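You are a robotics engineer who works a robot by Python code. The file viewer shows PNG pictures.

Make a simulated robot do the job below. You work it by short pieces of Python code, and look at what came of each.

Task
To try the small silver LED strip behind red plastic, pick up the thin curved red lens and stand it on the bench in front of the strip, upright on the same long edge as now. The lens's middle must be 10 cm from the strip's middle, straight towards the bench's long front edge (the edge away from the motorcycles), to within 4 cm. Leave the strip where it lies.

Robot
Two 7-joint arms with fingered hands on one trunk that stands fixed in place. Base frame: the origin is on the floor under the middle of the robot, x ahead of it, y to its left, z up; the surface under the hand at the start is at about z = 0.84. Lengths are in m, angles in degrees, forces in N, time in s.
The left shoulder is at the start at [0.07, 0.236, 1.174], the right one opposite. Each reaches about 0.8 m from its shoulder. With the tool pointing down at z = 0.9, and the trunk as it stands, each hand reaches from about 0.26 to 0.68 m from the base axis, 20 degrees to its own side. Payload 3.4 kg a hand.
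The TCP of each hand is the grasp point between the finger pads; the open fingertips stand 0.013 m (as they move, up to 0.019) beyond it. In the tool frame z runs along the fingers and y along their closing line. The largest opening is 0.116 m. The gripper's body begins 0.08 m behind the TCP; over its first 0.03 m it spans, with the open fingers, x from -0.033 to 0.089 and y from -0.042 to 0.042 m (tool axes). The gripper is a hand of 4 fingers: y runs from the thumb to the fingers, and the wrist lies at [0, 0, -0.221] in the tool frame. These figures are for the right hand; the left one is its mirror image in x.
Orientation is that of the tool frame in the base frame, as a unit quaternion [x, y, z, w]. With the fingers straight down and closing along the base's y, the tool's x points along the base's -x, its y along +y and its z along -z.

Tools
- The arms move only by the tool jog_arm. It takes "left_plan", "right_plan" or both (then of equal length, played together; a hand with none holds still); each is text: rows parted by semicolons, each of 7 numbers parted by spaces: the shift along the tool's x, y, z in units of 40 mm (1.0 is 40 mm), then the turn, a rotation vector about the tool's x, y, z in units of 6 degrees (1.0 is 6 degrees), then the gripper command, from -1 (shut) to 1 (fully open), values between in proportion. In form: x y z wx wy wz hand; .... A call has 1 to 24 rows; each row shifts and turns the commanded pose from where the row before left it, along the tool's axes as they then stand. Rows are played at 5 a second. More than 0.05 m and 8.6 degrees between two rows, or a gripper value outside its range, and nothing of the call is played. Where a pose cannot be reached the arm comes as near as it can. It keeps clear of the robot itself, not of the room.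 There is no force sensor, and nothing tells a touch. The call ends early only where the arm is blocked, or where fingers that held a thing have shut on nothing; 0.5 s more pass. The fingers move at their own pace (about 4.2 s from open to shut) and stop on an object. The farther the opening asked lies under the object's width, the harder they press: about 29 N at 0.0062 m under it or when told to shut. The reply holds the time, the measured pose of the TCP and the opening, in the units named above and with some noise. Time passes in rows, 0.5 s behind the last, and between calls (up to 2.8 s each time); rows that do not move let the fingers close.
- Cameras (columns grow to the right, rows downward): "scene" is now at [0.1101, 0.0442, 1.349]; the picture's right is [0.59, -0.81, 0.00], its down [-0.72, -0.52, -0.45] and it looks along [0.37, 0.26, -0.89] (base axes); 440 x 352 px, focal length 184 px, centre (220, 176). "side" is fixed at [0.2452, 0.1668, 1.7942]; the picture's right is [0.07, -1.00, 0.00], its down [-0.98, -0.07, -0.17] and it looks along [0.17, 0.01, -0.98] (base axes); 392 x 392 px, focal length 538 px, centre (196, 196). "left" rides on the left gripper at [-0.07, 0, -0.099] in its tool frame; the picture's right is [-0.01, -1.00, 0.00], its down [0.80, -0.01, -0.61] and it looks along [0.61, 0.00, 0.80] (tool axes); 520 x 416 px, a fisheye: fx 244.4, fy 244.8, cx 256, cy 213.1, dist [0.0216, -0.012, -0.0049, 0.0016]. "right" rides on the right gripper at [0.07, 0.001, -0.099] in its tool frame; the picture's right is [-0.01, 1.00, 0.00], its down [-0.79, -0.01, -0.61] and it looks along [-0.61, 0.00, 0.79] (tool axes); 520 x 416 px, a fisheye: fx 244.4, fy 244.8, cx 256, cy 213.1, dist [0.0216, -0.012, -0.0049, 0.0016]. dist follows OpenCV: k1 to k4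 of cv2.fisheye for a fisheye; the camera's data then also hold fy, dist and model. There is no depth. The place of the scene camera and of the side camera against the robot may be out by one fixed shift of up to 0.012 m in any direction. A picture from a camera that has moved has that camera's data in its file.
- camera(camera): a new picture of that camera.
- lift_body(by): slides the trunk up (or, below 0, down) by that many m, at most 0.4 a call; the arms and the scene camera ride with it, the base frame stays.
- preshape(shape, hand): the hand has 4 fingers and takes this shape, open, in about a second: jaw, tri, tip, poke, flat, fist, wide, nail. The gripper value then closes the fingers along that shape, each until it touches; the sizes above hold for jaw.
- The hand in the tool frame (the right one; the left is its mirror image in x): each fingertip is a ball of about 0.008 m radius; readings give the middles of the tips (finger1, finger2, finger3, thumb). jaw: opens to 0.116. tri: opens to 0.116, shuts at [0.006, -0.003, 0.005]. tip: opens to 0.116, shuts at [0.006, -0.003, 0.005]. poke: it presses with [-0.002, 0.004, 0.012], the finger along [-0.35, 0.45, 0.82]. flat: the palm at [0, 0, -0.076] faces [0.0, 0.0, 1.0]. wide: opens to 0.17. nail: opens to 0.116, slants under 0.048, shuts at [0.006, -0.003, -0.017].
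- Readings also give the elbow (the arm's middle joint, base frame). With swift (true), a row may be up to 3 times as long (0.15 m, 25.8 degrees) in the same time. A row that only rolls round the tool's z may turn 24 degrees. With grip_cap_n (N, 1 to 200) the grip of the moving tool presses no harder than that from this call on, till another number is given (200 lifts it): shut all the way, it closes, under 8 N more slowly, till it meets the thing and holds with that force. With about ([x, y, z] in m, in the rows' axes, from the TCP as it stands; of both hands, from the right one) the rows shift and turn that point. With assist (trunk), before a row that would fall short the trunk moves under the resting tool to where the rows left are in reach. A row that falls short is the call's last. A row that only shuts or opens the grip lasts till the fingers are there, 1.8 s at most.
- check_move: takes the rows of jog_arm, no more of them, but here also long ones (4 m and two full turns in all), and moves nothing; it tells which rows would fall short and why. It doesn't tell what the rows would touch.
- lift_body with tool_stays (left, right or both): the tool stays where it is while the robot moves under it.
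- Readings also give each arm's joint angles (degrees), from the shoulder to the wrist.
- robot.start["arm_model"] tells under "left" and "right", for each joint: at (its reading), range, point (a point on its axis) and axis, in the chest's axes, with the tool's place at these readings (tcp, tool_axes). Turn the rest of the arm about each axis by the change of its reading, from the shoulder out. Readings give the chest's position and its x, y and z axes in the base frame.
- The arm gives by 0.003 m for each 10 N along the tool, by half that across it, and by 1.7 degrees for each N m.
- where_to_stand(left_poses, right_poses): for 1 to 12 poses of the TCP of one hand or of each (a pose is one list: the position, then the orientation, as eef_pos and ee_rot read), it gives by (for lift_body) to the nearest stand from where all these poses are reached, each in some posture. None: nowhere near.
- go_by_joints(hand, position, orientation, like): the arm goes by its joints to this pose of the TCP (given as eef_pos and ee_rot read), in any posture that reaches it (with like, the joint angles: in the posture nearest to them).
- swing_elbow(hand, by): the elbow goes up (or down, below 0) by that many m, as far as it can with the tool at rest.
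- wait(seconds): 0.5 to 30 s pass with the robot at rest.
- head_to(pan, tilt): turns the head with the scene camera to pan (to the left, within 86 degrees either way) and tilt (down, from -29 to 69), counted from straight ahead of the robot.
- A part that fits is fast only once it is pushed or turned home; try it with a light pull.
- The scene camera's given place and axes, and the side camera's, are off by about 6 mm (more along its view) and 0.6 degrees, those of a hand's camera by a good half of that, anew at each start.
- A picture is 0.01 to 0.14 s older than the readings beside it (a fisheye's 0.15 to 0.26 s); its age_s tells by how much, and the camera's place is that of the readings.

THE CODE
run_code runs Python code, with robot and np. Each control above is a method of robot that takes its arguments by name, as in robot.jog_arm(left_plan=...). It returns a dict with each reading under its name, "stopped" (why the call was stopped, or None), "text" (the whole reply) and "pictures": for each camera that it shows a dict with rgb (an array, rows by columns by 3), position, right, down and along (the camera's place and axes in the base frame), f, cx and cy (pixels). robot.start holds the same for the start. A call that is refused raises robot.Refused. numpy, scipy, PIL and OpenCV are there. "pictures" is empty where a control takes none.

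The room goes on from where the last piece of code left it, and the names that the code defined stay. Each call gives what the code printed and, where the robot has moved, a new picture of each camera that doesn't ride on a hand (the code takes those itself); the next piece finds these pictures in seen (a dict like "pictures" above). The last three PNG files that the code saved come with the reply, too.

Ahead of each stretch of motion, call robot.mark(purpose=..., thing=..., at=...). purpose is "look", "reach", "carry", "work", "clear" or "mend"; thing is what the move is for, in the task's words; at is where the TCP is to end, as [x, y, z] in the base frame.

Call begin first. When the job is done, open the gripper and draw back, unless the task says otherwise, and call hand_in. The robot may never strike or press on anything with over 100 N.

Request:
begin()

```text
The code runs in /workdir/runs/start0.
time: 0.0
left_eef_pos: [0.3134, 0.4815, 1.0998]
left_ee_rot: [-0.002, 1.0, -0.001, -0.001]
left_opening: 0.116
left_shape: jaw
left_fingertips: [[-0.0186, 0.0658, 0.005], [0.0189, 0.0662, 0.0046], [0.0196, -0.0667, 0.0046], [-0.0197, -0.066, 0.0051]]
left_joint angles: [34.2, 126.0, -28.3, 111.7, -58.9, 89.2, -87.7]
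left_elbow: [0.0056, 0.4644, 1.3127]
right_eef_pos: [0.4087, 0.0572, 1.2518]
right_ee_rot: [-0.001, 1.0, -0.001, -0.001]
right_opening: 0.1161
right_shape: jaw
right_fingertips: [[0.0186, 0.0653, 0.005], [-0.0191, 0.0658, 0.0038], [-0.0196, -0.0657, 0.0045], [0.0194, -0.0659, 0.0052]]
right_joint angles: [124.9, -4.0, -78.1, 56.1, 116.3, -115.1, -20.1]
right_elbow: [0.2883, -0.1906, 1.3324]
trunk travel left (down, up): [-0.68, 0.26]
chest position: [0.0024, 0.0024, 1.174]
chest axes: [[1.0, 0.0004, -0.0018], [-0.0004, 1.0, -0.0019], [0.0018, 0.0019, 1.0]]
head pan, tilt: [35.9, 63.1]
at 0 s; pictures: scene, side
```

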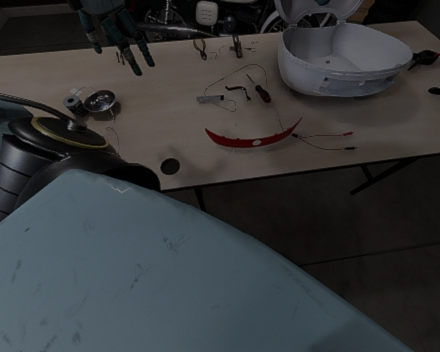

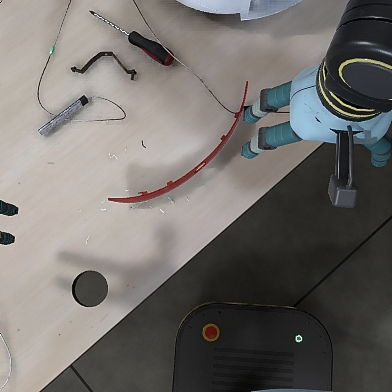

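```python
import numpy as np, cv2
from PIL import Image
S=robot.start
print(S.keys())
for k,v in S['pictures'].items():
    print(k,{a:b for a,b in v.items() if a!='rgb'})
def save(p,name,s=3,crop=None):
    im=p['rgb'] if isinstance(p,dict) else p
    if crop: im=im[crop[1]:crop[3],crop[0]:crop[2]]
    Image.fromarray(im).resize((im.shape[1]*s,im.shape[0]*s),Image.LANCZOS).save(name)
save(S['pictures']['scene'],'scene.png',3)
save(S['pictures']['side'],'side.png',3)
r=robot.camera(camera='right');l=robot.camera(camera='left')
print(r['text'])
R0=r['pictures']['right'];L0=l['pictures']['left']
save(np.hstack([L0['rgb'],R0['rgb']]),'hands.png',2)
print(S['arm_model'])
```

```text
dict_keys(['stopped', 'text', 'time', 'left_eef_pos', 'left_ee_rot', 'left_opening', 'left_shape', 'left_fingertips', 'left_joint angles', 'left_elbow', 'right_eef_pos', 'right_ee_rot', 'right_opening', 'right_shape', 'right_fingertips', 'right_joint angles', 'right_elbow', 'trunk travel left (down, up)', 'chest position', 'chest axes', 'head pan, tilt', 'pictures', 'arm_model'])
scene {'position': array([0.1101, 0.0442, 1.349 ]), 'right': array([ 5.861e-01, -8.102e-01,  4.000e-04]), 'down': array([-0.7231, -0.5233, -0.4508]), 'along': array([ 0.3655,  0.2639, -0.8926]), 'f': 183.6, 'cx': 220.0, 'cy': 176.0, 'age_s': 0.104}
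right {'position': array([0.3366, 0.0581, 1.3517]), 'right': array([ 8.5e-03,  1.0e+00, -8.0e-04]), 'down': array([ 0.7946, -0.0063,  0.6071]), 'along': array([ 0.6071, -0.0057, -0.7946]), 'f': 244.4, 'cx': 256.0, 'cy': 213.1, 'fy': 244.8, 'dist': array([ 0.0216, -0.012 , -0.0049,  0.0016]), 'model': 'fisheye', 'age_s': 0.176}
left {'position': array([0.3833, 0.4801, 1.1993]), 'right': array([ 0.0088, -1.    ,  0.0016]), 'down': array([-0.7927, -0.006 ,  0.6097]), 'along': array([-0.6096, -0.0067, -0.7927]), 'f': 244.4, 'cx': 256.0, 'cy': 213.1, 'fy': 244.8, 'dist': array([ 0.0216, -0.012 , -0.0049,  0.0016]), 'model': 'fisheye', 'age_s': 0.248}
side {'position': array([0.2452, 0.1668, 1.7942]), 'right': array([ 0.0733, -0.9973,  0.    ]), 'down': array([-0.982 , -0.0721, -0.1748]), 'along': array([ 0.1743,  0.0128, -0.9846]), 'f': 538.5, 'cx': 196.0, 'cy': 196.0, 'age_s': 0.125}
taken
{'left': {'at': [34.23, 125.99, -28.26, 111.67, -58.88, 89.2, -87.67], 'range': [[-66.0, 170.0], [-23.0, 147.0], [-147.0, 147.0], [2.0, 144.0], [-164.0, 164.0], [-115.0, 115.0], [-172.0, 172.0]], 'point': [[0.0678, 0.167, 0.0005], [0.0678, 0.2339, 0.0007], [0.0407, 0.3002, 0.0406], [0.0042, 0.4629, 0.139], [0.1024, 0.4835, 0.1527], [0.3086, 0.4752, 0.1504], [0.3088, 0.4753, 0.0954]], 'axis': [[0.0, -1.0, -0.0019], [0.8257, -0.001, 0.564], [0.3315, -0.8082, -0.4868], [0.0111, 0.5192, -0.8546], [-0.9991, 0.0402, 0.0115], [0.0402, 0.9992, 0.0029], [-0.0025, -0.0028, 1.0]], 'slides': [False, False, False, False, False, False, False], 'tcp': [0.3092, 0.4758, -0.071], 'tool_axes': [[-1.0, -0.0005, -0.0025], [-0.0005, 1.0, 0.0028], [0.0025, 0.0028, -1.0]]}, 'right': {'at': [124.91, -4.05, -78.1, 56.13, 116.33, -115.14, -20.13], 'range': [[-66.0, 170.0], [-23.0, 147.0], [-147.0, 147.0], [2.0, 144.0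], [-164.0, 164.0], [-115.0, 115.0], [-172.0, 172.0]], 'point': [[0.0678, -0.1714, -0.0001], [0.0678, -0.2383, -0.0002], [0.1349, -0.2326, 0.0467], [0.2863, -0.1913, 0.1601], [0.3386, -0.1228, 0.2132], [0.4026, 0.0524, 0.3015], [0.4028, 0.0526, 0.2465]], 'axis': [[0.0, -1.0, -0.0019], [0.5738, 0.0015, -0.819], [0.8169, 0.0695, 0.5725], [-0.5496, -0.2073, 0.8093], [0.3101, 0.8489, 0.428], [0.939, -0.3438, 0.0015], [0.0026, 0.0028, -1.0]], 'slides': [False, False, False, False, False, False, False], 'tcp': [0.4032, 0.053, 0.0801], 'tool_axes': [[-1.0, -0.0004, -0.0026], [-0.0004, 1.0, 0.0028], [0.0026, 0.0028, -1.0]]}}
at 0 s; pictures: scene.png, side.png
```

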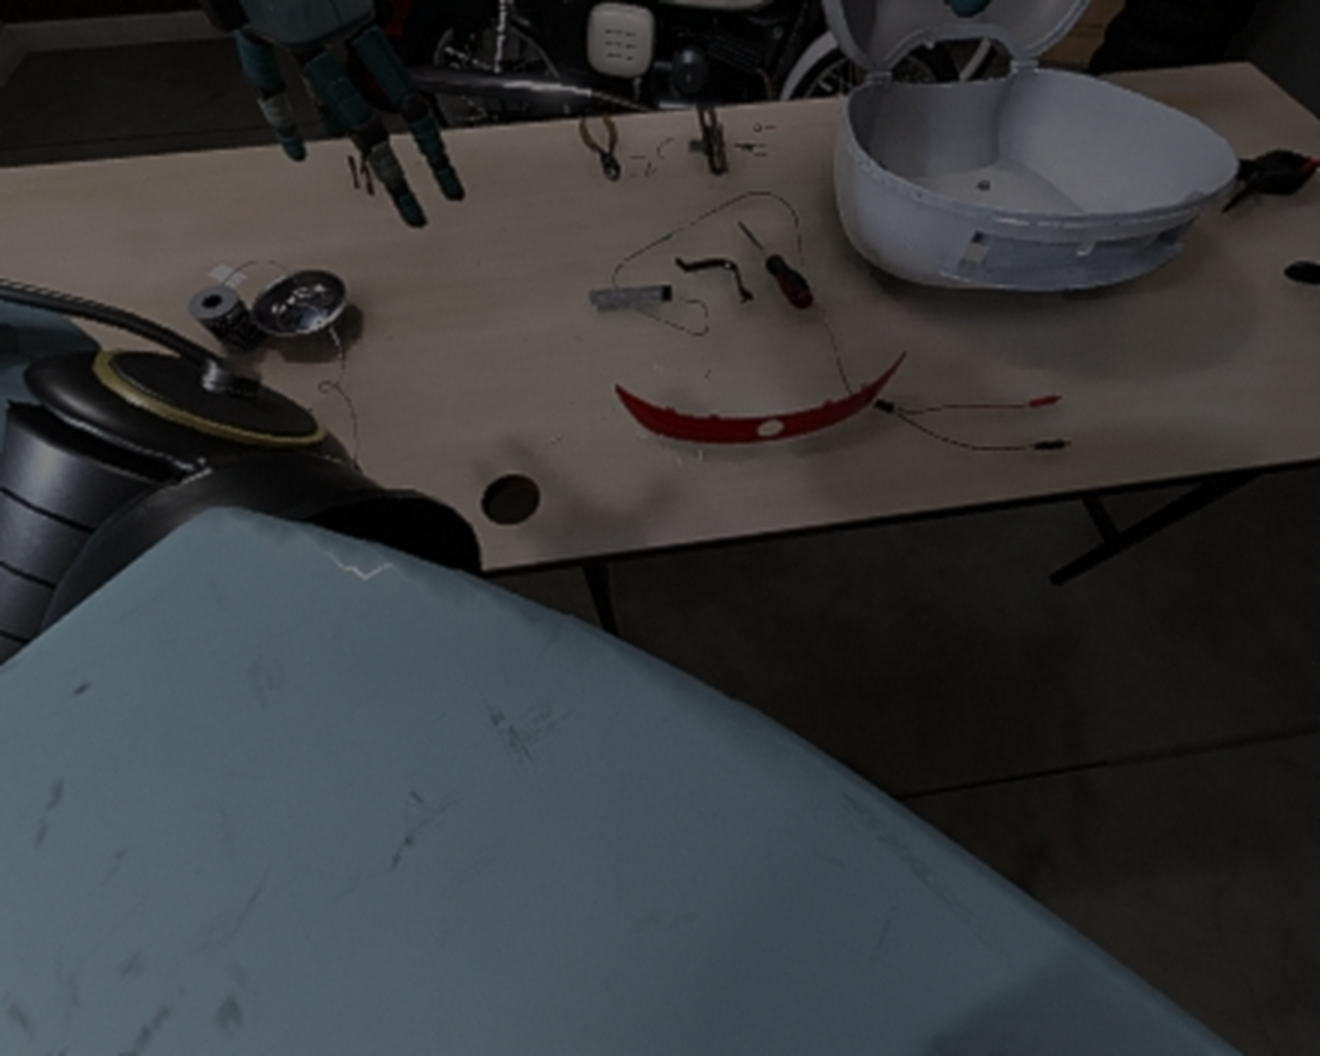

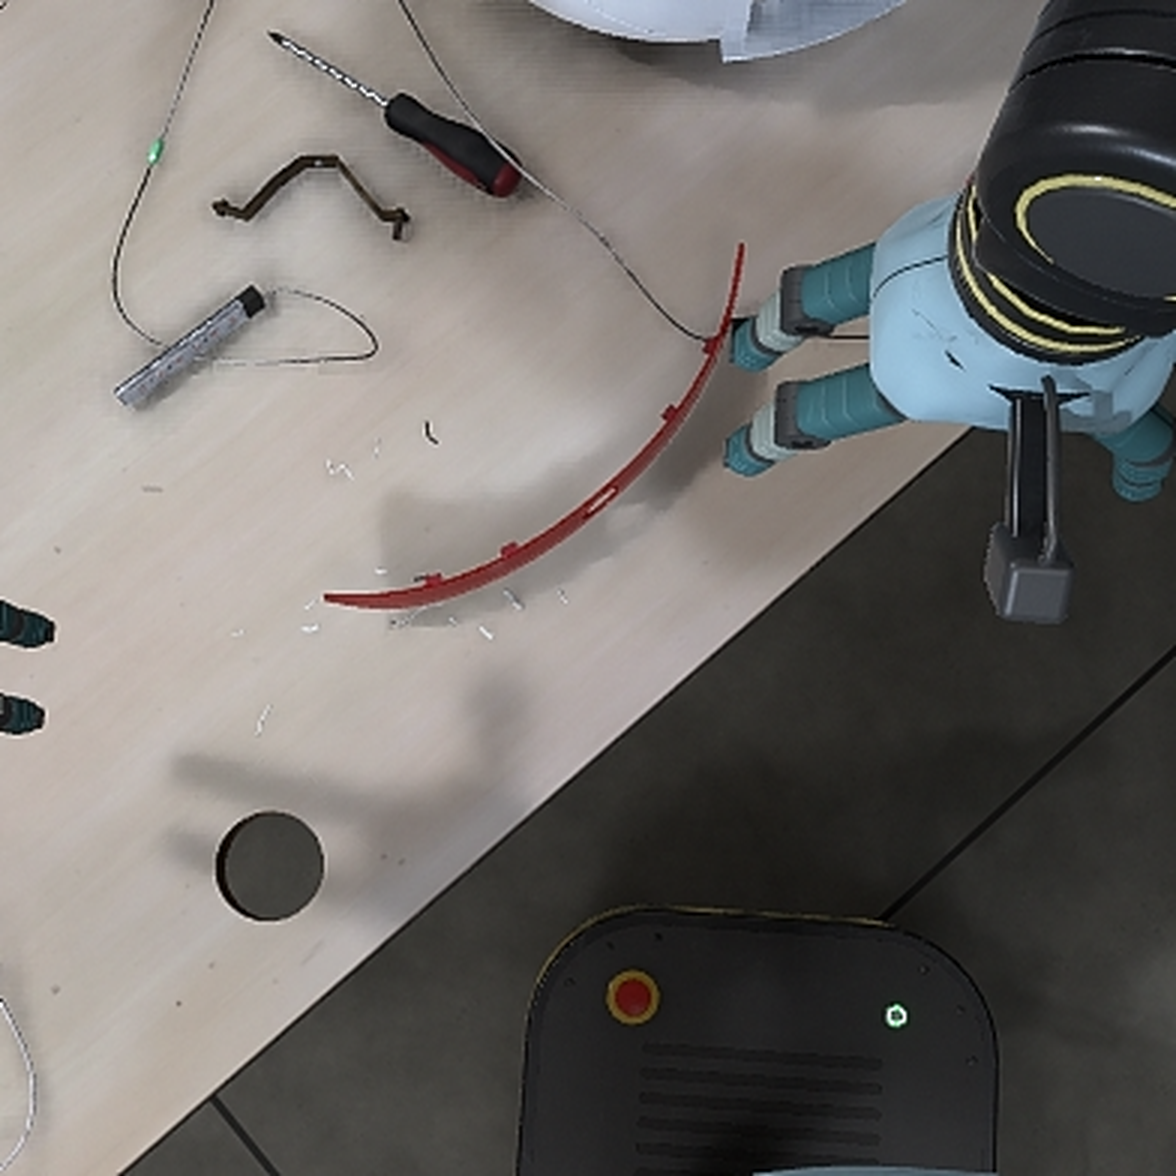

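View /workdir/runs/start0/hands.png

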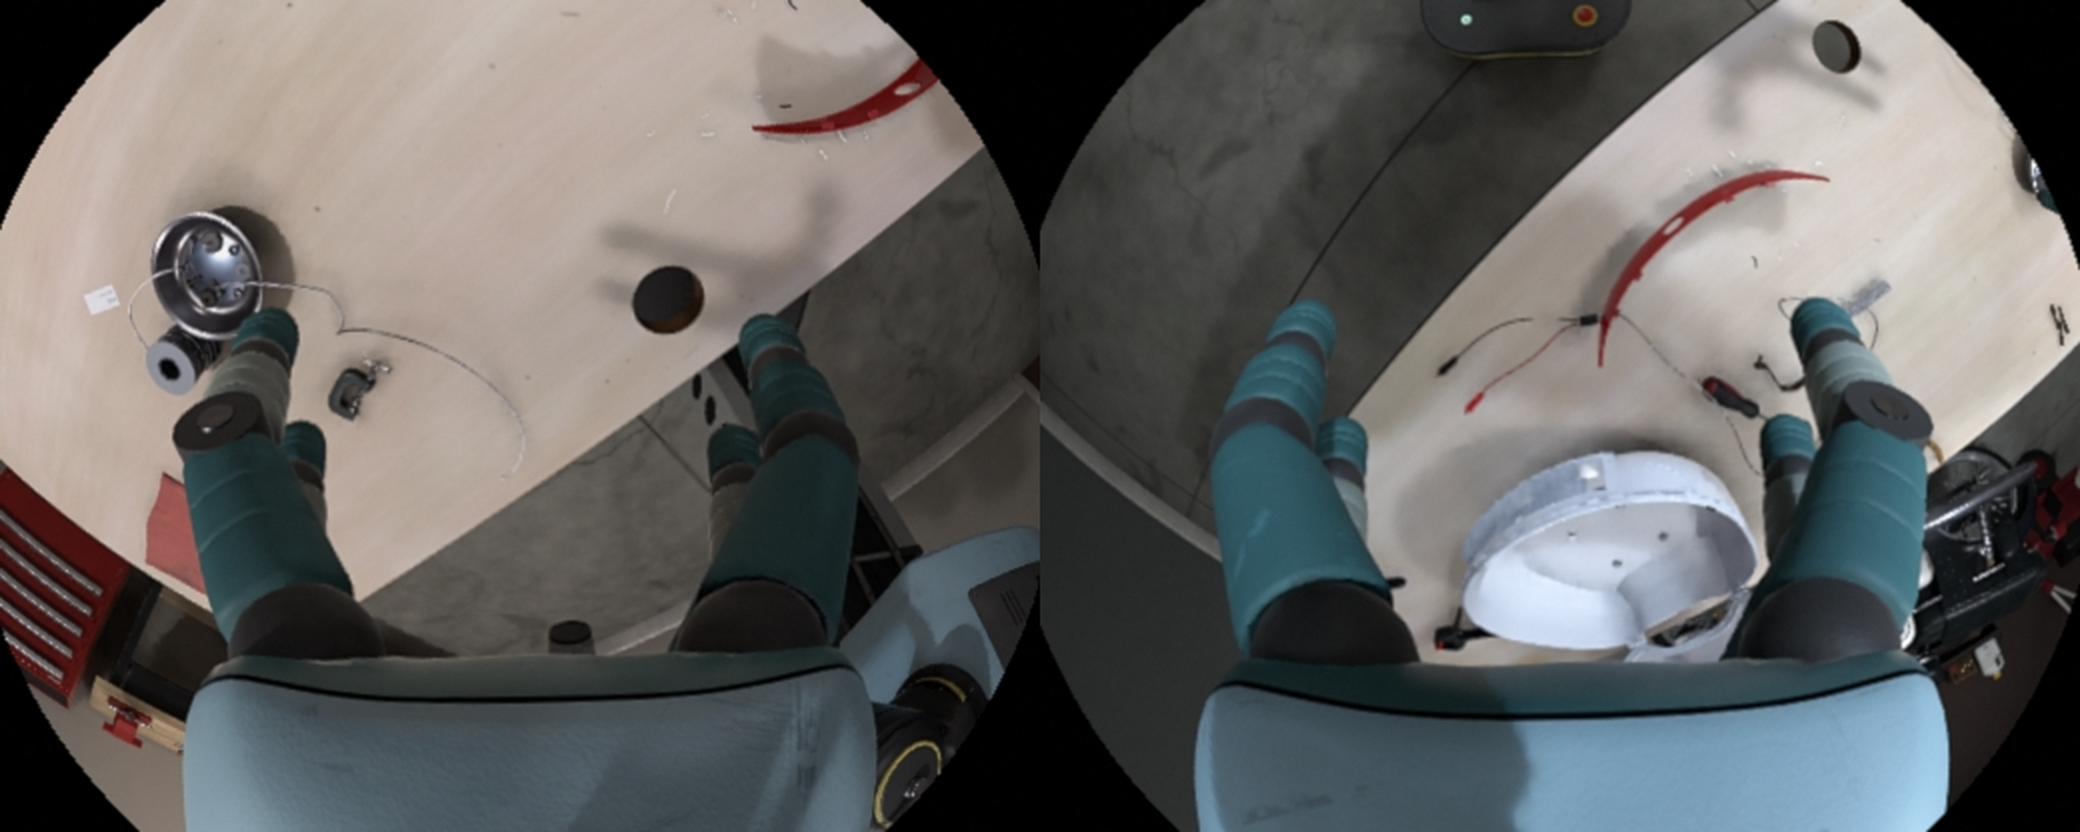

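```python
from scipy.spatial.transform import Rotation as Rot
def avg(cam,n=8):
    ps=[robot.camera(camera=cam)['pictures'][cam] for _ in range(n)]
    p=dict(ps[-1]); p['rgb']=np.mean([q['rgb'].astype(float) for q in ps],0).round().astype(np.uint8)
    for k in ['position','right','down','along']: p[k]=np.mean([q[k] for q in ps],0)
    return p
def ray(p,u,v):
    if p.get('model')=='fisheye':
        K=np.array([[p['f'],0,p['cx']],[0,p['fy'],p['cy']],[0,0,1.]])
        x,y=cv2.fisheye.undistortPoints(np.array([[[u,v]]],float),K,np.array(p['dist'],float))[0,0]
    else: x,y=(u-p['cx'])/p['f'],(v-p['cy'])/p['f']
    d=x*p['right']+y*p['down']+p['along']; return d/np.linalg.norm(d)
def onz(p,u,v,z):
    d=ray(p,u,v); return p['position']+d*(z-p['position'][2])/d[2]
def proj(p,X):
    X=np.atleast_2d(X)-p['position']; c=np.stack([X@p['right'],X@p['down'],X@p['along']],1)
    if p.get('model')=='fisheye':
        r=np.hypot(c[:,0],c[:,1]); th=np.arctan2(r,c[:,2]); k=p['dist']
        td=th*(1+k[0]*th**2+k[1]*th**4+k[2]*th**6+k[3]*th**8)
        return np.stack([p['cx']+p['f']*td*c[:,0]/r,p['cy']+p['fy']*td*c[:,1]/r],1)
    return np.stack([p['cx']+p['f']*c[:,0]/c[:,2],p['cy']+p['f']*c[:,1]/c[:,2]],1)
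def tri(obs):
    A=np.zeros((3,3));b=np.zeros(3)
    for p,u,v in obs:
        d=ray(p,u,v);M=np.eye(3)-np.outer(d,d);A+=M;b+=M@p['position']
    X=np.linalg.solve(A,b)
    return X,[np.round(proj(p,X)[0]-[u,v],1) for p,u,v in obs]
def zoom(p,name,crop,s=6,gain=1,step=10,pts=None):
    im=np.clip(p['rgb'][crop[1]:crop[3],crop[0]:crop[2]].astype(float)*gain,0,255).astype(np.uint8)
    im=cv2.resize(im,None,fx=s,fy=s,interpolation=cv2.INTER_CUBIC)
    for u in range(-(-crop[0]//step)*step,crop[2],step):
        x=int((u-crop[0]+.5)*s); cv2.line(im,(x,0),(x,8),(255,255,0),1); cv2.putText(im,str(u),(x-12,20),0,.4,(0,0,255),1)
    for v in range(-(-crop[1]//step)*step,crop[3],step):
        y=int((v-crop[1]+.5)*s); cv2.line(im,(0,y),(8,y),(255,255,0),1); cv2.putText(im,str(v),(10,y+4),0,.4,(0,0,255),1)
    if pts is not None:
        for u,v in proj(p,pts): cv2.circle(im,(int((u-crop[0]+.5)*s),int((v-crop[1]+.5)*s)),2,(0,255,0),-1)
    Image.fromarray(im).save(name)
P0={c:avg(c) for c in ['scene','side','left','right']}
zoom(P0['scene'],'a.png',(185,75,325,165),9,1.8)
zoom(P0['side'],'b.png',(25,65,265,225),6)
zoom(P0['right'],'c.png',(255,65,435,205),7)
```

```text
at 0 s; pictures: a.png, b.png, c.png
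```

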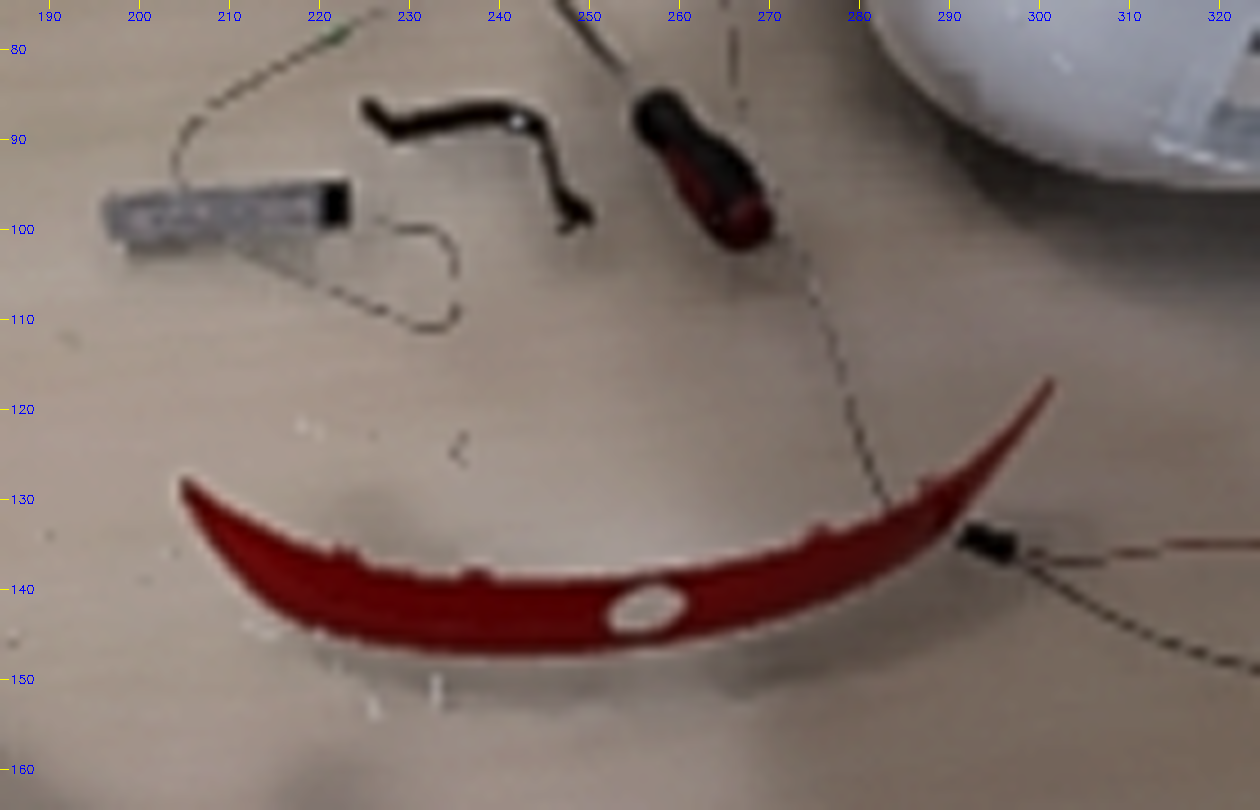

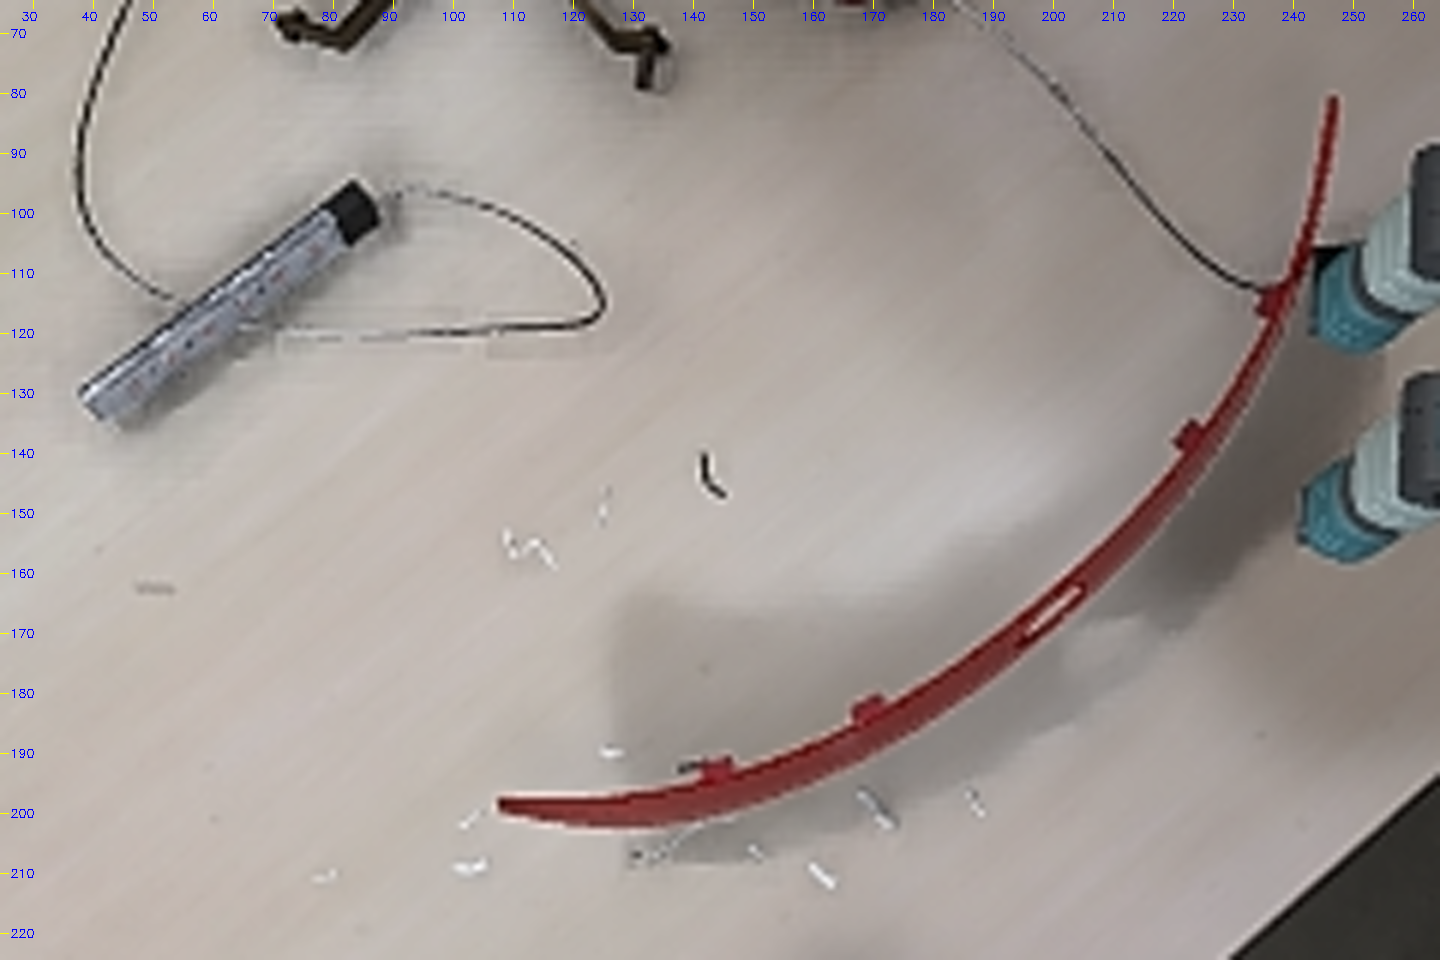

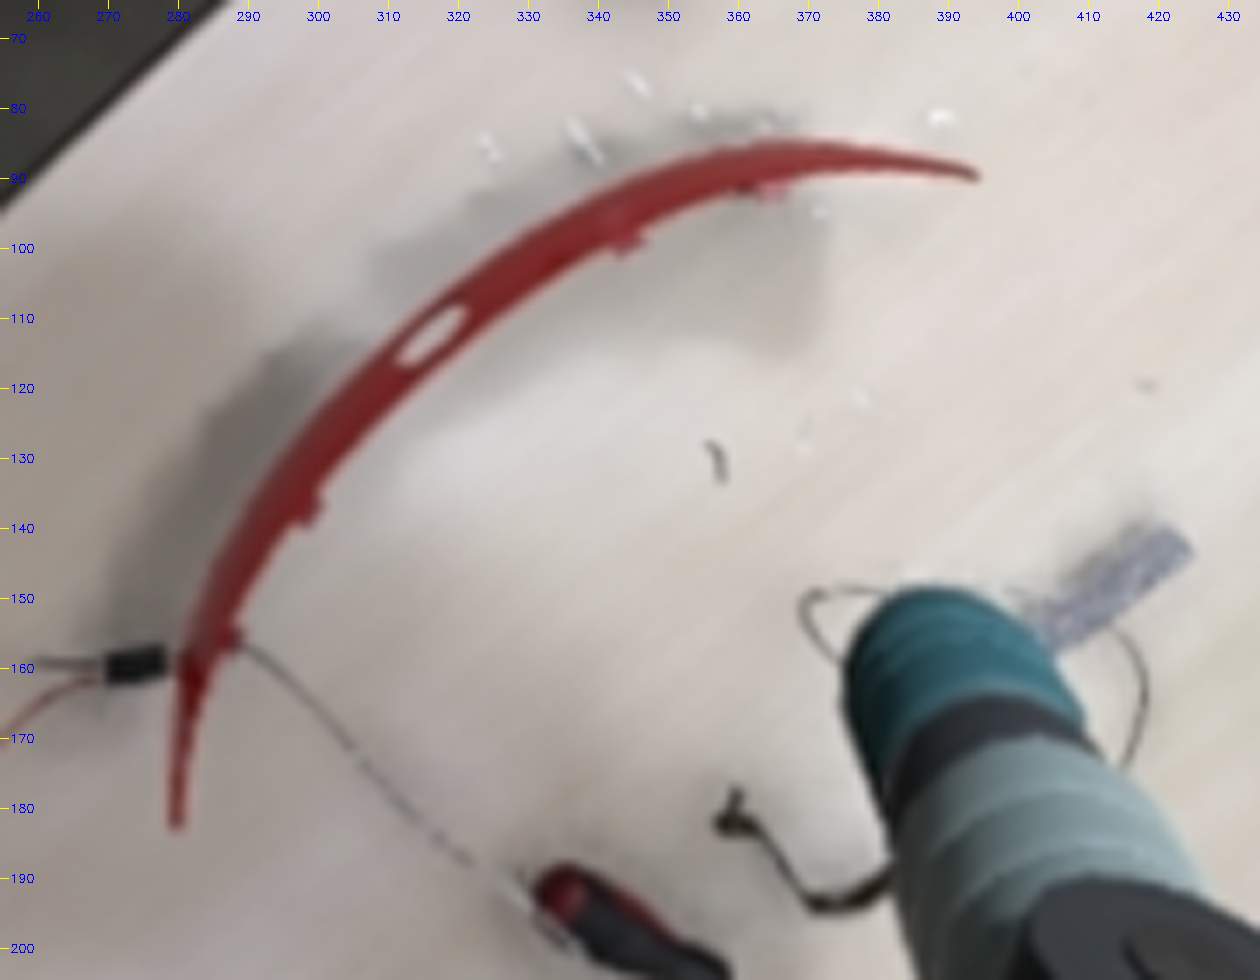

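```python
zoom(P0['left'],'a.png',(300,0,490,180),7)
sc,sd,lf,rt=[P0[c] for c in ['scene','side','left','right']]
np.set_printoptions(precision=4,suppress=True)
F={'tipL':[(sc,204.8,128),(sd,107.7,198.5),(rt,394.3,89.7),(lf,376,64)],
'tipR':[(sc,301.5,116.8),(sd,246.7,80.5),(rt,279.8,182.8)],
'hole':[(sc,256.3,142.3),(sd,199.7,166.7),(rt,316,112.5),(lf,453.5,44.3)],
'tab1':[(sc,223,136),(sd,144,192.5),(rt,364.7,91.7)],
'tab2':[(sc,237.5,138.5),(sd,169.3,182.5),(rt,343.7,99)],
'tab3':[(sc,275.5,133.8),(sd,222.5,137),(rt,298.5,137.5)],
'tab4':[(sc,287.8,128.7),(sd,236,114.7),(rt,287.7,156)],
'scrap':[(sc,235.3,124.5),(sd,142.3,144.5),(rt,357.3,129.7)],
'benchhole':[(sc,170,166),(sd,89.7,288.3),(rt,398,23),(lf,334,149.5)],
'scrap2':[(sc,226,153.3),(sd,161.5,210.5),(rt,345.5,76.5),(lf,411.5,77)],
'stripL':[(sc,196.3,98.7),(sd,40,132.5),(rt,423.3,141.5)],
'stripR':[(sc,223.3,97.2),(sd,85.8,97.7)],
}
for k,o in F.items(): print(k,*tri(o))
```

```text
tipL [0.3892 0.3247 0.8991] [array([-5.1,  1.7]), array([ 1.2, -0.3]), array([-1.4,  3.1]), array([ 6. , -2.9])]
tipR [0.6034 0.0993 0.9142] [array([-4.5, -0.5]), array([3.6, 3.5]), array([-2.9,  4.6])]
hole [0.4598 0.1729 0.869 ] [array([-5. ,  1.4]), array([1.8, 1.2]), array([-2.2,  3. ]), array([ 4.1, -2.1])]
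tab1 [0.4009 0.257  0.9081] [array([-3.7, -0.6]), array([5.1, 0.8]), array([-1.1,  2.9])]
tab2 [0.4201 0.2166 0.907 ] [array([-3.6, -0.7]), array([4.8, 1.4]), array([-1.3,  3.1])]
tab3 [0.503  0.1336 0.9074] [array([-3.9, -0.9]), array([4. , 2.8]), array([-2.3,  3.8])]
tab4 [0.5441 0.1135 0.906 ] [array([-4.3, -0.9]), array([3.7, 3.1]), array([-3.,  4.])]
scrap [0.4933 0.2718 0.866 ] [array([-3.7, -0.4]), array([5.1, 1.5]), array([-1.2,  3.5])]
benchhole [0.2411 0.3491 0.8457] [array([-4.2,  1.3]), array([ 1.5, -2.1]), array([-0.6,  2.5]), array([ 3. , -0.5])]
scrap2 [0.3817 0.2351 0.8482] [array([-4.7,  1. ]), array([1.8, 0.3]), array([-1.8,  2.7]), array([ 3.8, -1.9])]
stripL [0.5014 0.4518 0.8754] [array([-3.9,  0.2]), array([6. , 0.5]), array([-0.6,  3.8])]
stripR [0.5828 0.3834 0.8614] [array([-2.8, -0. ]), array([ 5.1, -2.8])]
at 0 s; pictures: a.png
```

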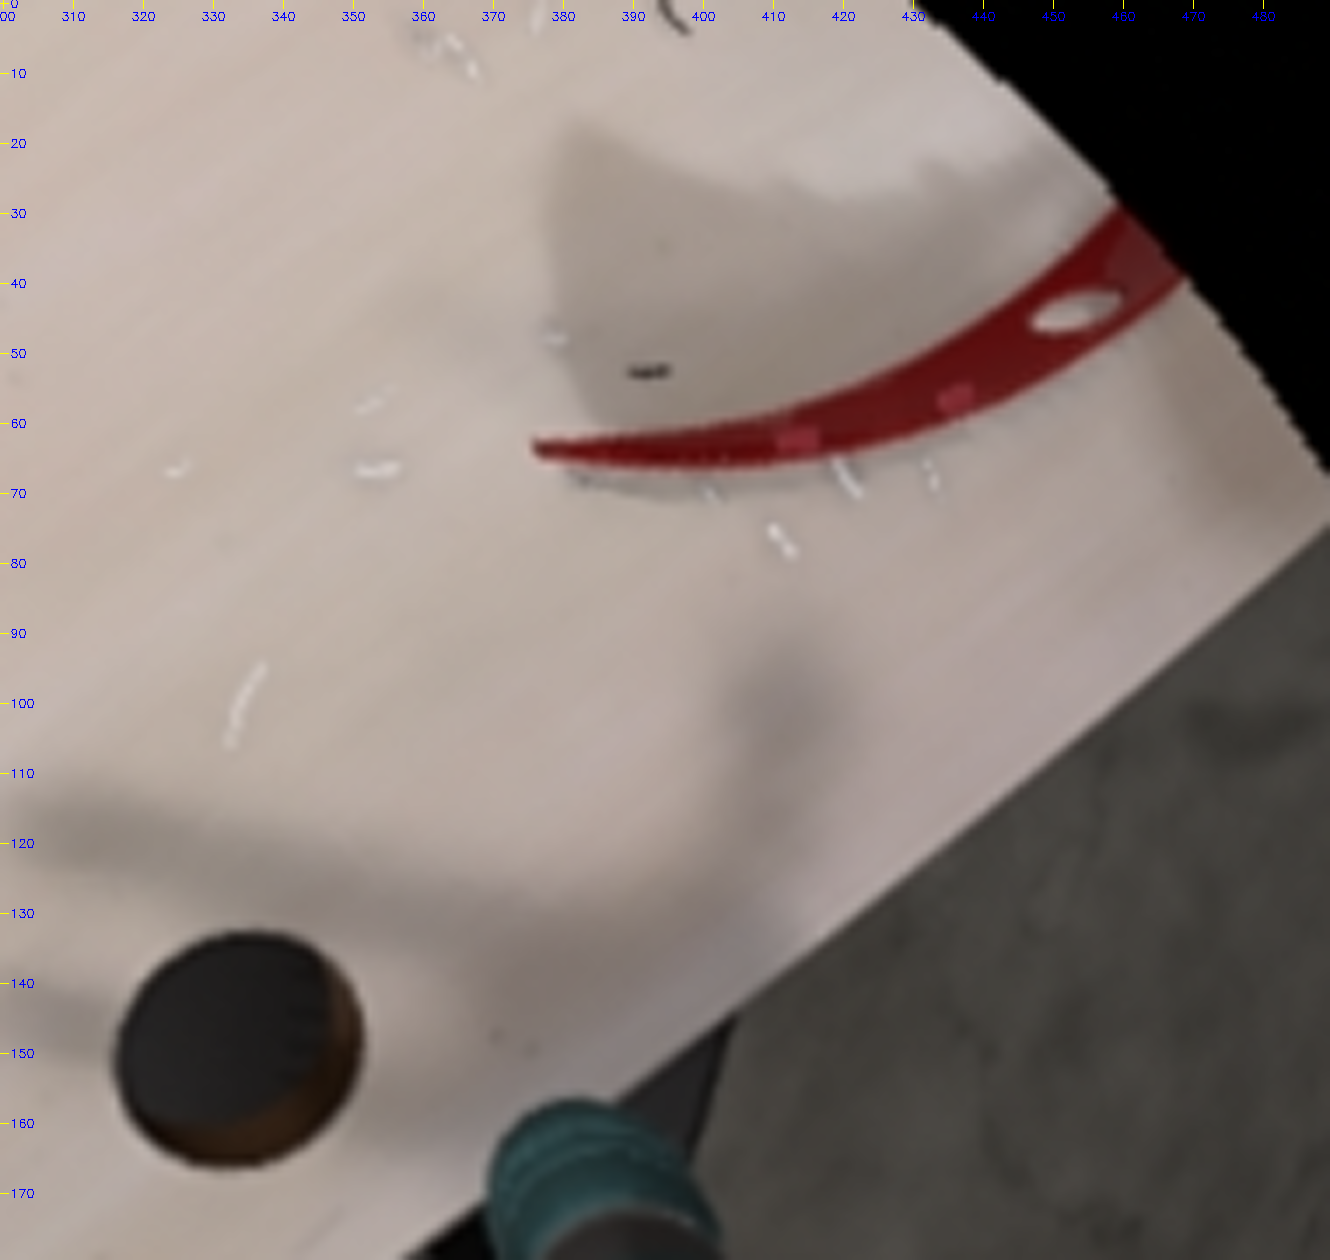

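```python
def tips(st,h):
    return np.array(st[h+'_eef_pos'])+Rot.from_quat(st[h+'_ee_rot']).apply(st[h+'_fingertips'])
TL,TR=tips(S,'left'),tips(S,'right')
allt=np.vstack([TL,TR])
for c in P0: print(c,proj(P0[c],allt).round(1).tolist())
zoom(sd,'t1.png',(230,80,300,170),7,pts=allt);zoom(sd,'t2.png',(0,180,70,270),7,pts=allt);zoom(sc,'t3.png',(85,0,165,90),7,2.2,pts=allt)
Image.fromarray(np.hstack([np.array(Image.open(f't{i}.png')) for i in (1,2,3)])).save('a.png')
zoom(lf,'b.png',(90,130,430,270),4,pts=TL,step=20);zoom(rt,'c.png',(90,130,430,270),4,pts=TR,step=20)
```

```text
scene [[104.3, 47.4], [90.9, 54.6], [129.7, 76.3], [143.2, 67.1], [306.2, 7.0], [318.8, -6.1], [437.9, 26.9], [431.4, 44.8]]
side [[-87.5, 203.5], [-92.7, 231.8], [8.5, 239.3], [12.0, 209.5], [248.4, 154.7], [250.0, 119.8], [374.4, 128.0], [373.9, 164.1]]
left [[125.4, 168.1], [141.9, 224.2], [363.6, 226.1], [380.4, 166.8], [647.8, 241.4], [662.8, 209.2], [652.5, 210.2], [641.8, 234.5]]
right [[534.6, 120.2], [538.7, 101.7], [506.1, 78.4], [501.8, 102.4], [380.6, 171.3], [365.4, 227.9], [147.8, 229.7], [129.4, 172.3]]
at 0 s; pictures: a.png, b.png, c.png
```

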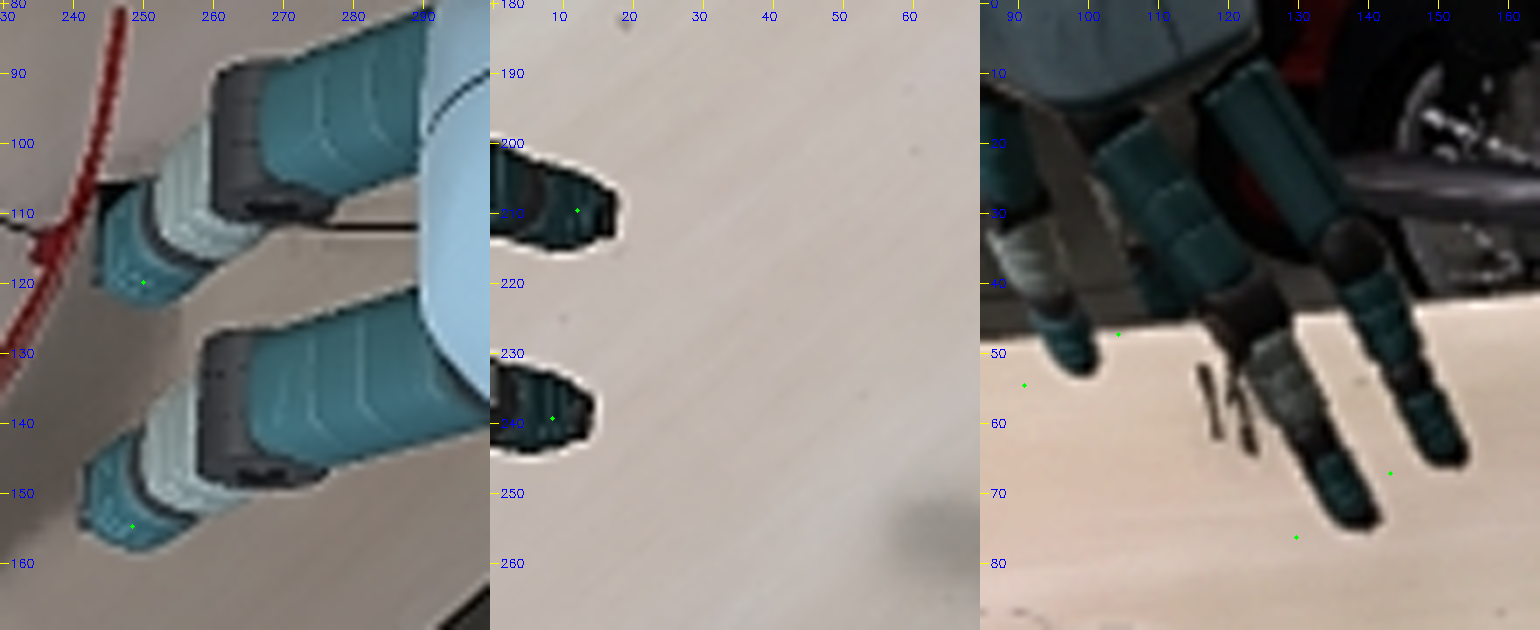

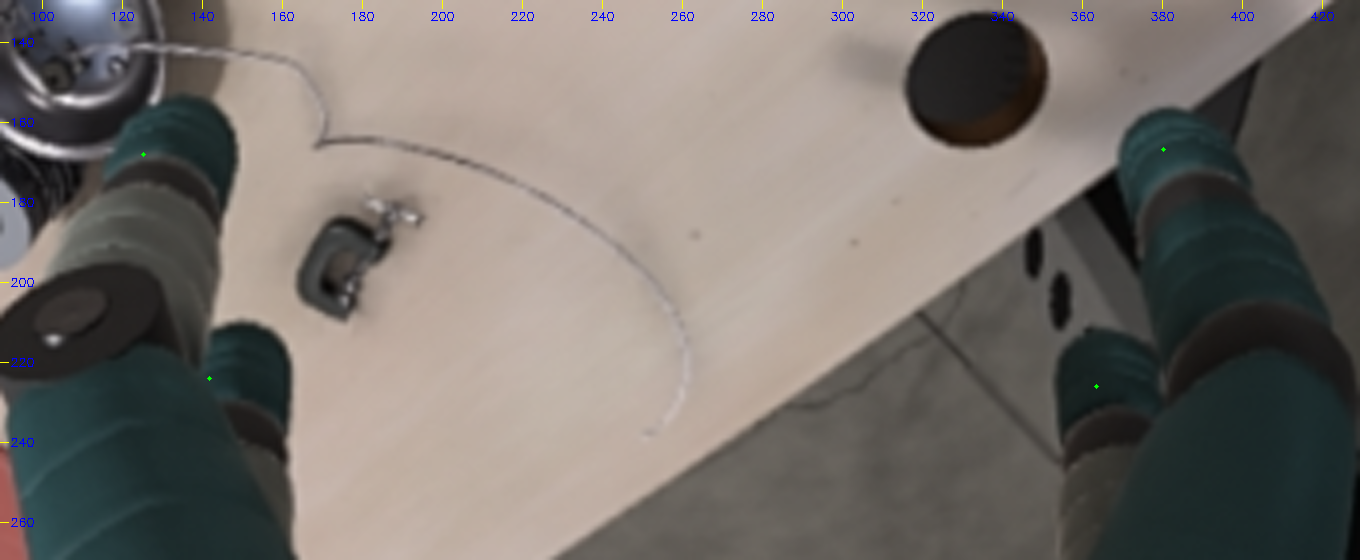

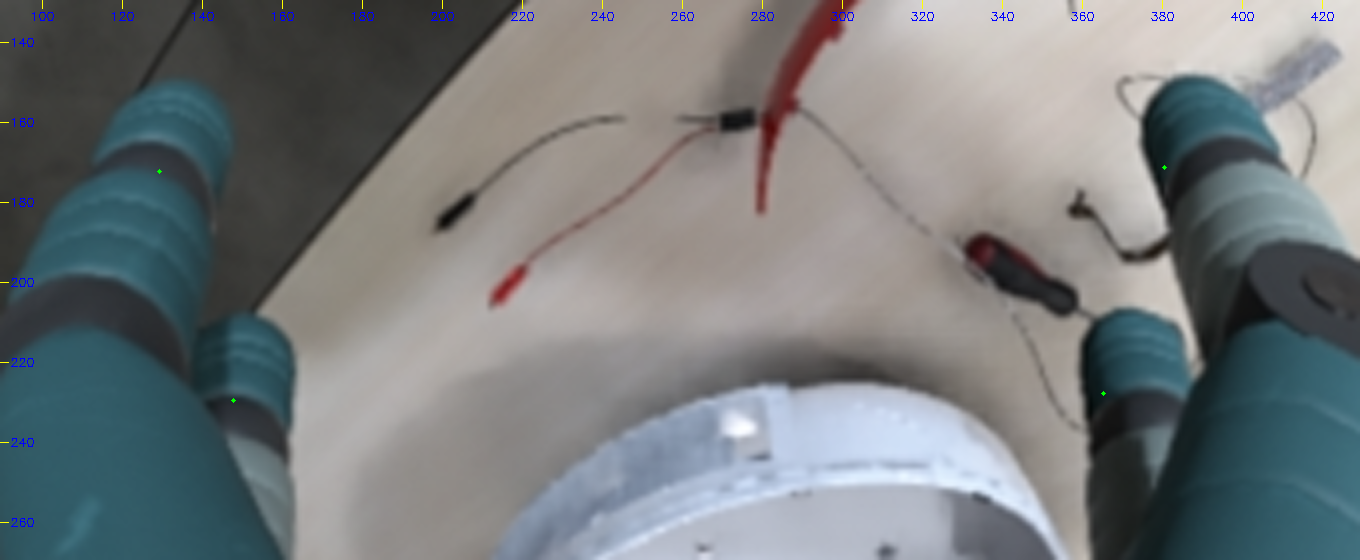

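```python
from scipy.optimize import least_squares
for c in P0: P0[c]['name']=c
def corr(p,x):
    q=dict(p);A=np.stack([p['right'],p['down'],p['along']],1)
    q['position']=p['position']+A@x[:3];B=A@Rot.from_rotvec(x[3:]).as_matrix()
    q['right'],q['down'],q['along']=B.T;return q
known=[(sc,TL[1],98.5,50.3),(sc,TL[2],138.3,72),(sc,TL[3],151,63),(sd,TL[2],8.3,238),(sd,TL[3],12,209.5),(sd,TR[0],249,150.5),(sd,TR[1],250.5,115.5),
(lf,TL[0],135,166.5),(lf,TL[1],150.5,221.5),(lf,TL[2],365.5,223),(lf,TL[3],382.5,169.5),(rt,TR[0],388,161.5),(rt,TR[1],372,218.5),(rt,TR[2],151,219.5),(rt,TR[3],134.5,162.5)]
F['tab1'].append((lf,413.3,62.3));F['tab2'].append((lf,436,56.7))
F['scrap3']=[(sd,102.7,209),(rt,388.8,81.3),(lf,353.5,66.7)]
F['scrap4']=[(sd,50.3,162.5),(rt,418.3,119.5),(sc,192.2,112.2),(lf,284.7,7)]
F['scrap5']=[(sd,170.7,199),(rt,338,84.8),(sc,233,151.3),(lf,420.5,67.5)]
F['scrap6']=[(sd,126.3,189.8),(rt,371.8,94.8),(lf,378.8,47.8)]
F['plugK']=[(sc,349.5,148),(rt,203.5,182.5)];F['plugR']=[(sc,347.3,133.3),(rt,217,200.5)]
flat=['scrap','scrap2','scrap3','scrap4','scrap5','scrap6','benchhole']
cams=['scene','side','left','right']
def BA(F,known):
    keys=list(F)
    def res(x):
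        C={c:x[6*i:6*i+6] for i,c in enumerate(cams)};zt=x[24];X=x[25:].reshape(-1,3);r=[]
        for c in cams:
            sp,sa=(.008,.6) if c in('scene','side') else (.0035,.4)
            r+=list(C[c][:3]/sp)+list(C[c][3:]/np.radians(sa))
        for p,T,u,v in known: r+=list((proj(corr(p,C[p['name']]),T)[0]-[u,v])/(1.2 if p['name'] in('scene','side') else 2.5))
        for k,Y in zip(keys,X):
            for p,u,v in F[k]: r+=list((proj(corr(p,C[p['name']]),Y)[0]-[u,v])/.6)
            if k in flat: r.append((Y[2]-zt)/.001)
        r.append((zt-.84)/.005)
        return np.array(r)
    x0=np.r_[np.zeros(24),.84,np.concatenate([tri(F[k])[0] for k in keys])]
    s=least_squares(res,x0,loss='soft_l1',x_scale=.01)
    x=s.x;return {c:x[6*i:6*i+6] for i,c in enumerate(cams)},x[24],dict(zip(keys,x[25:].reshape(-1,3))),s
C,zt,X,s=BA(F,known)
print(zt,np.sqrt(np.mean(s.fun**2)))
for c in C: print(c,C[c][:3],np.degrees(C[c][3:]))
for k in X: print(k,X[k],[np.round(proj(corr(p,C[p['name']]),X[k])[0]-[u,v],1).tolist() for p,u,v in F[k]])
Q={c:corr(P0[c],C[c]) for c in cams}
# bench edge in side
g=sd['rgb'].astype(float).mean(2);E=[]
for u in range(45,315,10):
    v0=int(391+(u-40)*(143-391)/(323-40));col=g[v0-8:v0+8,u];d=np.diff(col);i=d.argmin();E.append(onz(Q['side'],u,v0-8+i+.5,zt))
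E=np.array(E);e=np.linalg.svd(E-E.mean(0))[2][0];e*=np.sign(e[0]);print(E.mean(0),e,np.degrees(np.arctan2(e[1],e[0])))
print([onz(Q['scene'],u/3,v/3,zt) for u,v in [(490,569),(1318,457),(100,160),(830,98)]])
```

```text
0.8385571703344997 0.4516838581760059
scene [-0.0119  0.0047  0.0041] [-0.2714 -0.7181 -0.3792]
side [-0.0001  0.0016  0.0058] [-0.1557 -0.0748  0.4688]
left [-0.0032  0.0008 -0.0049] [-0.0337 -0.1009 -0.5091]
right [-0.0036  0.0055  0.0006] [0.0967 0.0155 0.0865]
tipL [0.3873 0.3307 0.889 ] [[-0.4, 0.5], [-1.3, -0.1], [-0.3, -0.4], [0.5, -0.3]]
tipR [0.6122 0.1042 0.8903] [[-0.1, 0.0], [-0.1, 0.1], [-0.1, 0.2]]
hole [0.4596 0.1769 0.8595] [[-0.0, 0.2], [0.0, -0.2], [0.1, -0.3], [0.1, -0.1]]
tab1 [0.403  0.2688 0.8814] [[0.0, 0.1], [0.1, -0.1], [0.1, 0.0], [-0.0, 0.0]]
tab2 [0.4235 0.227  0.8788] [[0.1, 0.2], [0.1, 0.0], [0.2, 0.1], [-0.0, -0.0]]
tab3 [0.5104 0.1402 0.8787] [[0.0, 0.1], [0.0, 0.0], [0.1, 0.1]]
tab4 [0.5523 0.1191 0.8793] [[-0.1, -0.2], [-0.1, 0.1], [-0.3, 0.0]]
scrap [0.4986 0.2839 0.8385] [[0.0, 0.0], [0.1, 0.0], [0.1, 0.1]]
benchhole [0.2365 0.3543 0.8379] [[0.2, -0.0], [-0.0, -0.6], [0.2, -0.1], [0.1, 1.0]]
scrap2 [0.3801 0.2397 0.8387] [[-0.0, -0.2], [0.1, -0.1], [-0.1, -0.2], [-0.2, 0.0]]
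stripL [0.5048 0.468  0.8532] [[-0.0, 0.0], [-0.0, 0.1], [-0.1, 0.2]]
stripR [0.578  0.3939 0.8468] [[0.2, -0.0], [-0.1, 0.0]]
scrap3 [0.3759 0.3438 0.8389] [[0.5, -0.1], [-0.0, -0.1], [-0.5, 0.0]]
scrap4 [0.4538 0.4476 0.8383] [[0.0, 0.3], [0.3, 0.1], [0.0, -0.1], [0.1, -0.2]]
scrap5 [0.4007 0.2249 0.8387] [[0.1, 0.5], [-0.0, 0.1], [0.3, -0.2], [-0.1, -0.1]]
scrap6 [0.4133 0.3058 0.8387] [[0.0, -0.1], [-0.1, -0.0], [-0.1, 0.0]]
plugK [ 0.6388 -0.0778  0.8375] [[0.0, 0.0], [0.0, -0.0]]
plugR [ 0.6906 -0.049   0.8414] [[-0.2, -0.1], [-0.2, 0.0]]
[0.2761 0.2054 0.8386] [ 0.706  -0.7082  0.    ] -45.09190887974077
[array([0.1651, 0.3142, 0.8386]), array([ 0.7921, -0.317 ,  0.8386]), array([0.2993, 1.2896, 0.8386]), array([1.1144, 0.4548, 0.8386])]
at 0 s; pictures: none, as the robot has not moved
```

```python
e=np.array([1,-1,0])/2**.5;n=np.array([-1,-1,0])/2**.5;Z=np.array([0,0,1.])
sm=(X['stripL']+X['stripR'])/2;O=np.r_[sm[:2],zt]
ab=lambda P:np.stack([(P-O)@e,(P-O)@n,(P-O)@Z],-1)
for k in X: print(k,ab(X[k]))
def ortho(p,z=0,a=(-.2,.34),b=(-.06,.3),s=2000,gain=1):
    A,B=np.meshgrid(np.arange(a[0],a[1],1/s),np.arange(b[0],b[1],1/s))
    W=O+A.reshape(-1,1)*e+B.reshape(-1,1)*n+z*Z
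    uv=proj(p,W).astype(np.float32).reshape(*A.shape,2)
    im=np.clip(cv2.remap(p['rgb'],uv[...,0],uv[...,1],cv2.INTER_CUBIC)*float(gain),0,255).astype(np.uint8)
    for x in np.arange(np.ceil(a[0]/.02)*.02,a[1],.02):
        for y in np.arange(np.ceil(b[0]/.02)*.02,b[1],.02):
            c=(int(round((x-a[0])*s)),int(round((y-b[0])*s)));cv2.circle(im,c,1,(0,0,255),-1)
            cv2.putText(im,'%d'%round(y*100),(0,c[1]+4),0,.4,(0,0,255),1)
        cv2.putText(im,'%d'%round(x*100),(c[0]-8,12),0,.4,(0,0,255),1)
    return im
Image.fromarray(ortho(Q['side'])).save('a.png')
kw=dict(a=(-.06,.3),b=(.16,.29),s=2600)
Image.fromarray(np.hstack([np.vstack([ortho(Q[c],z,gain=1.7 if c=='scene' else 1,**kw) for c in cams]) for z in (0,.04)])).save('b.png')
```

```text
tipL [-0.0381  0.1799  0.0504]
tipR [0.2812 0.181  0.0518]
hole [0.1218 0.2375 0.021 ]
tab1 [0.0168 0.2126 0.0428]
tab2 [0.0609 0.2276 0.0402]
tab3 [0.1837 0.2275 0.0402]
tab4 [0.2282 0.2128 0.0407]
scrap [ 0.0737  0.1343 -0.    ]
benchhole [-0.1614  0.2698 -0.0006]
scrap2 [0.0212 0.2493 0.0001]
stripL [-0.0521 -0.0003  0.0146]
stripR [0.0521 0.0003 0.0083]
scrap3 [-0.0554  0.1786  0.0004]
scrap4 [-0.0737  0.0502 -0.0002]
scrap5 [0.0462 0.2452 0.0002]
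scrap6 [-0.0021  0.1791  0.0001]
plugK [ 0.4287  0.2909 -0.0011]
plugR [0.4449 0.2339 0.0028]
at 0 s; pictures: a.png, b.png
```

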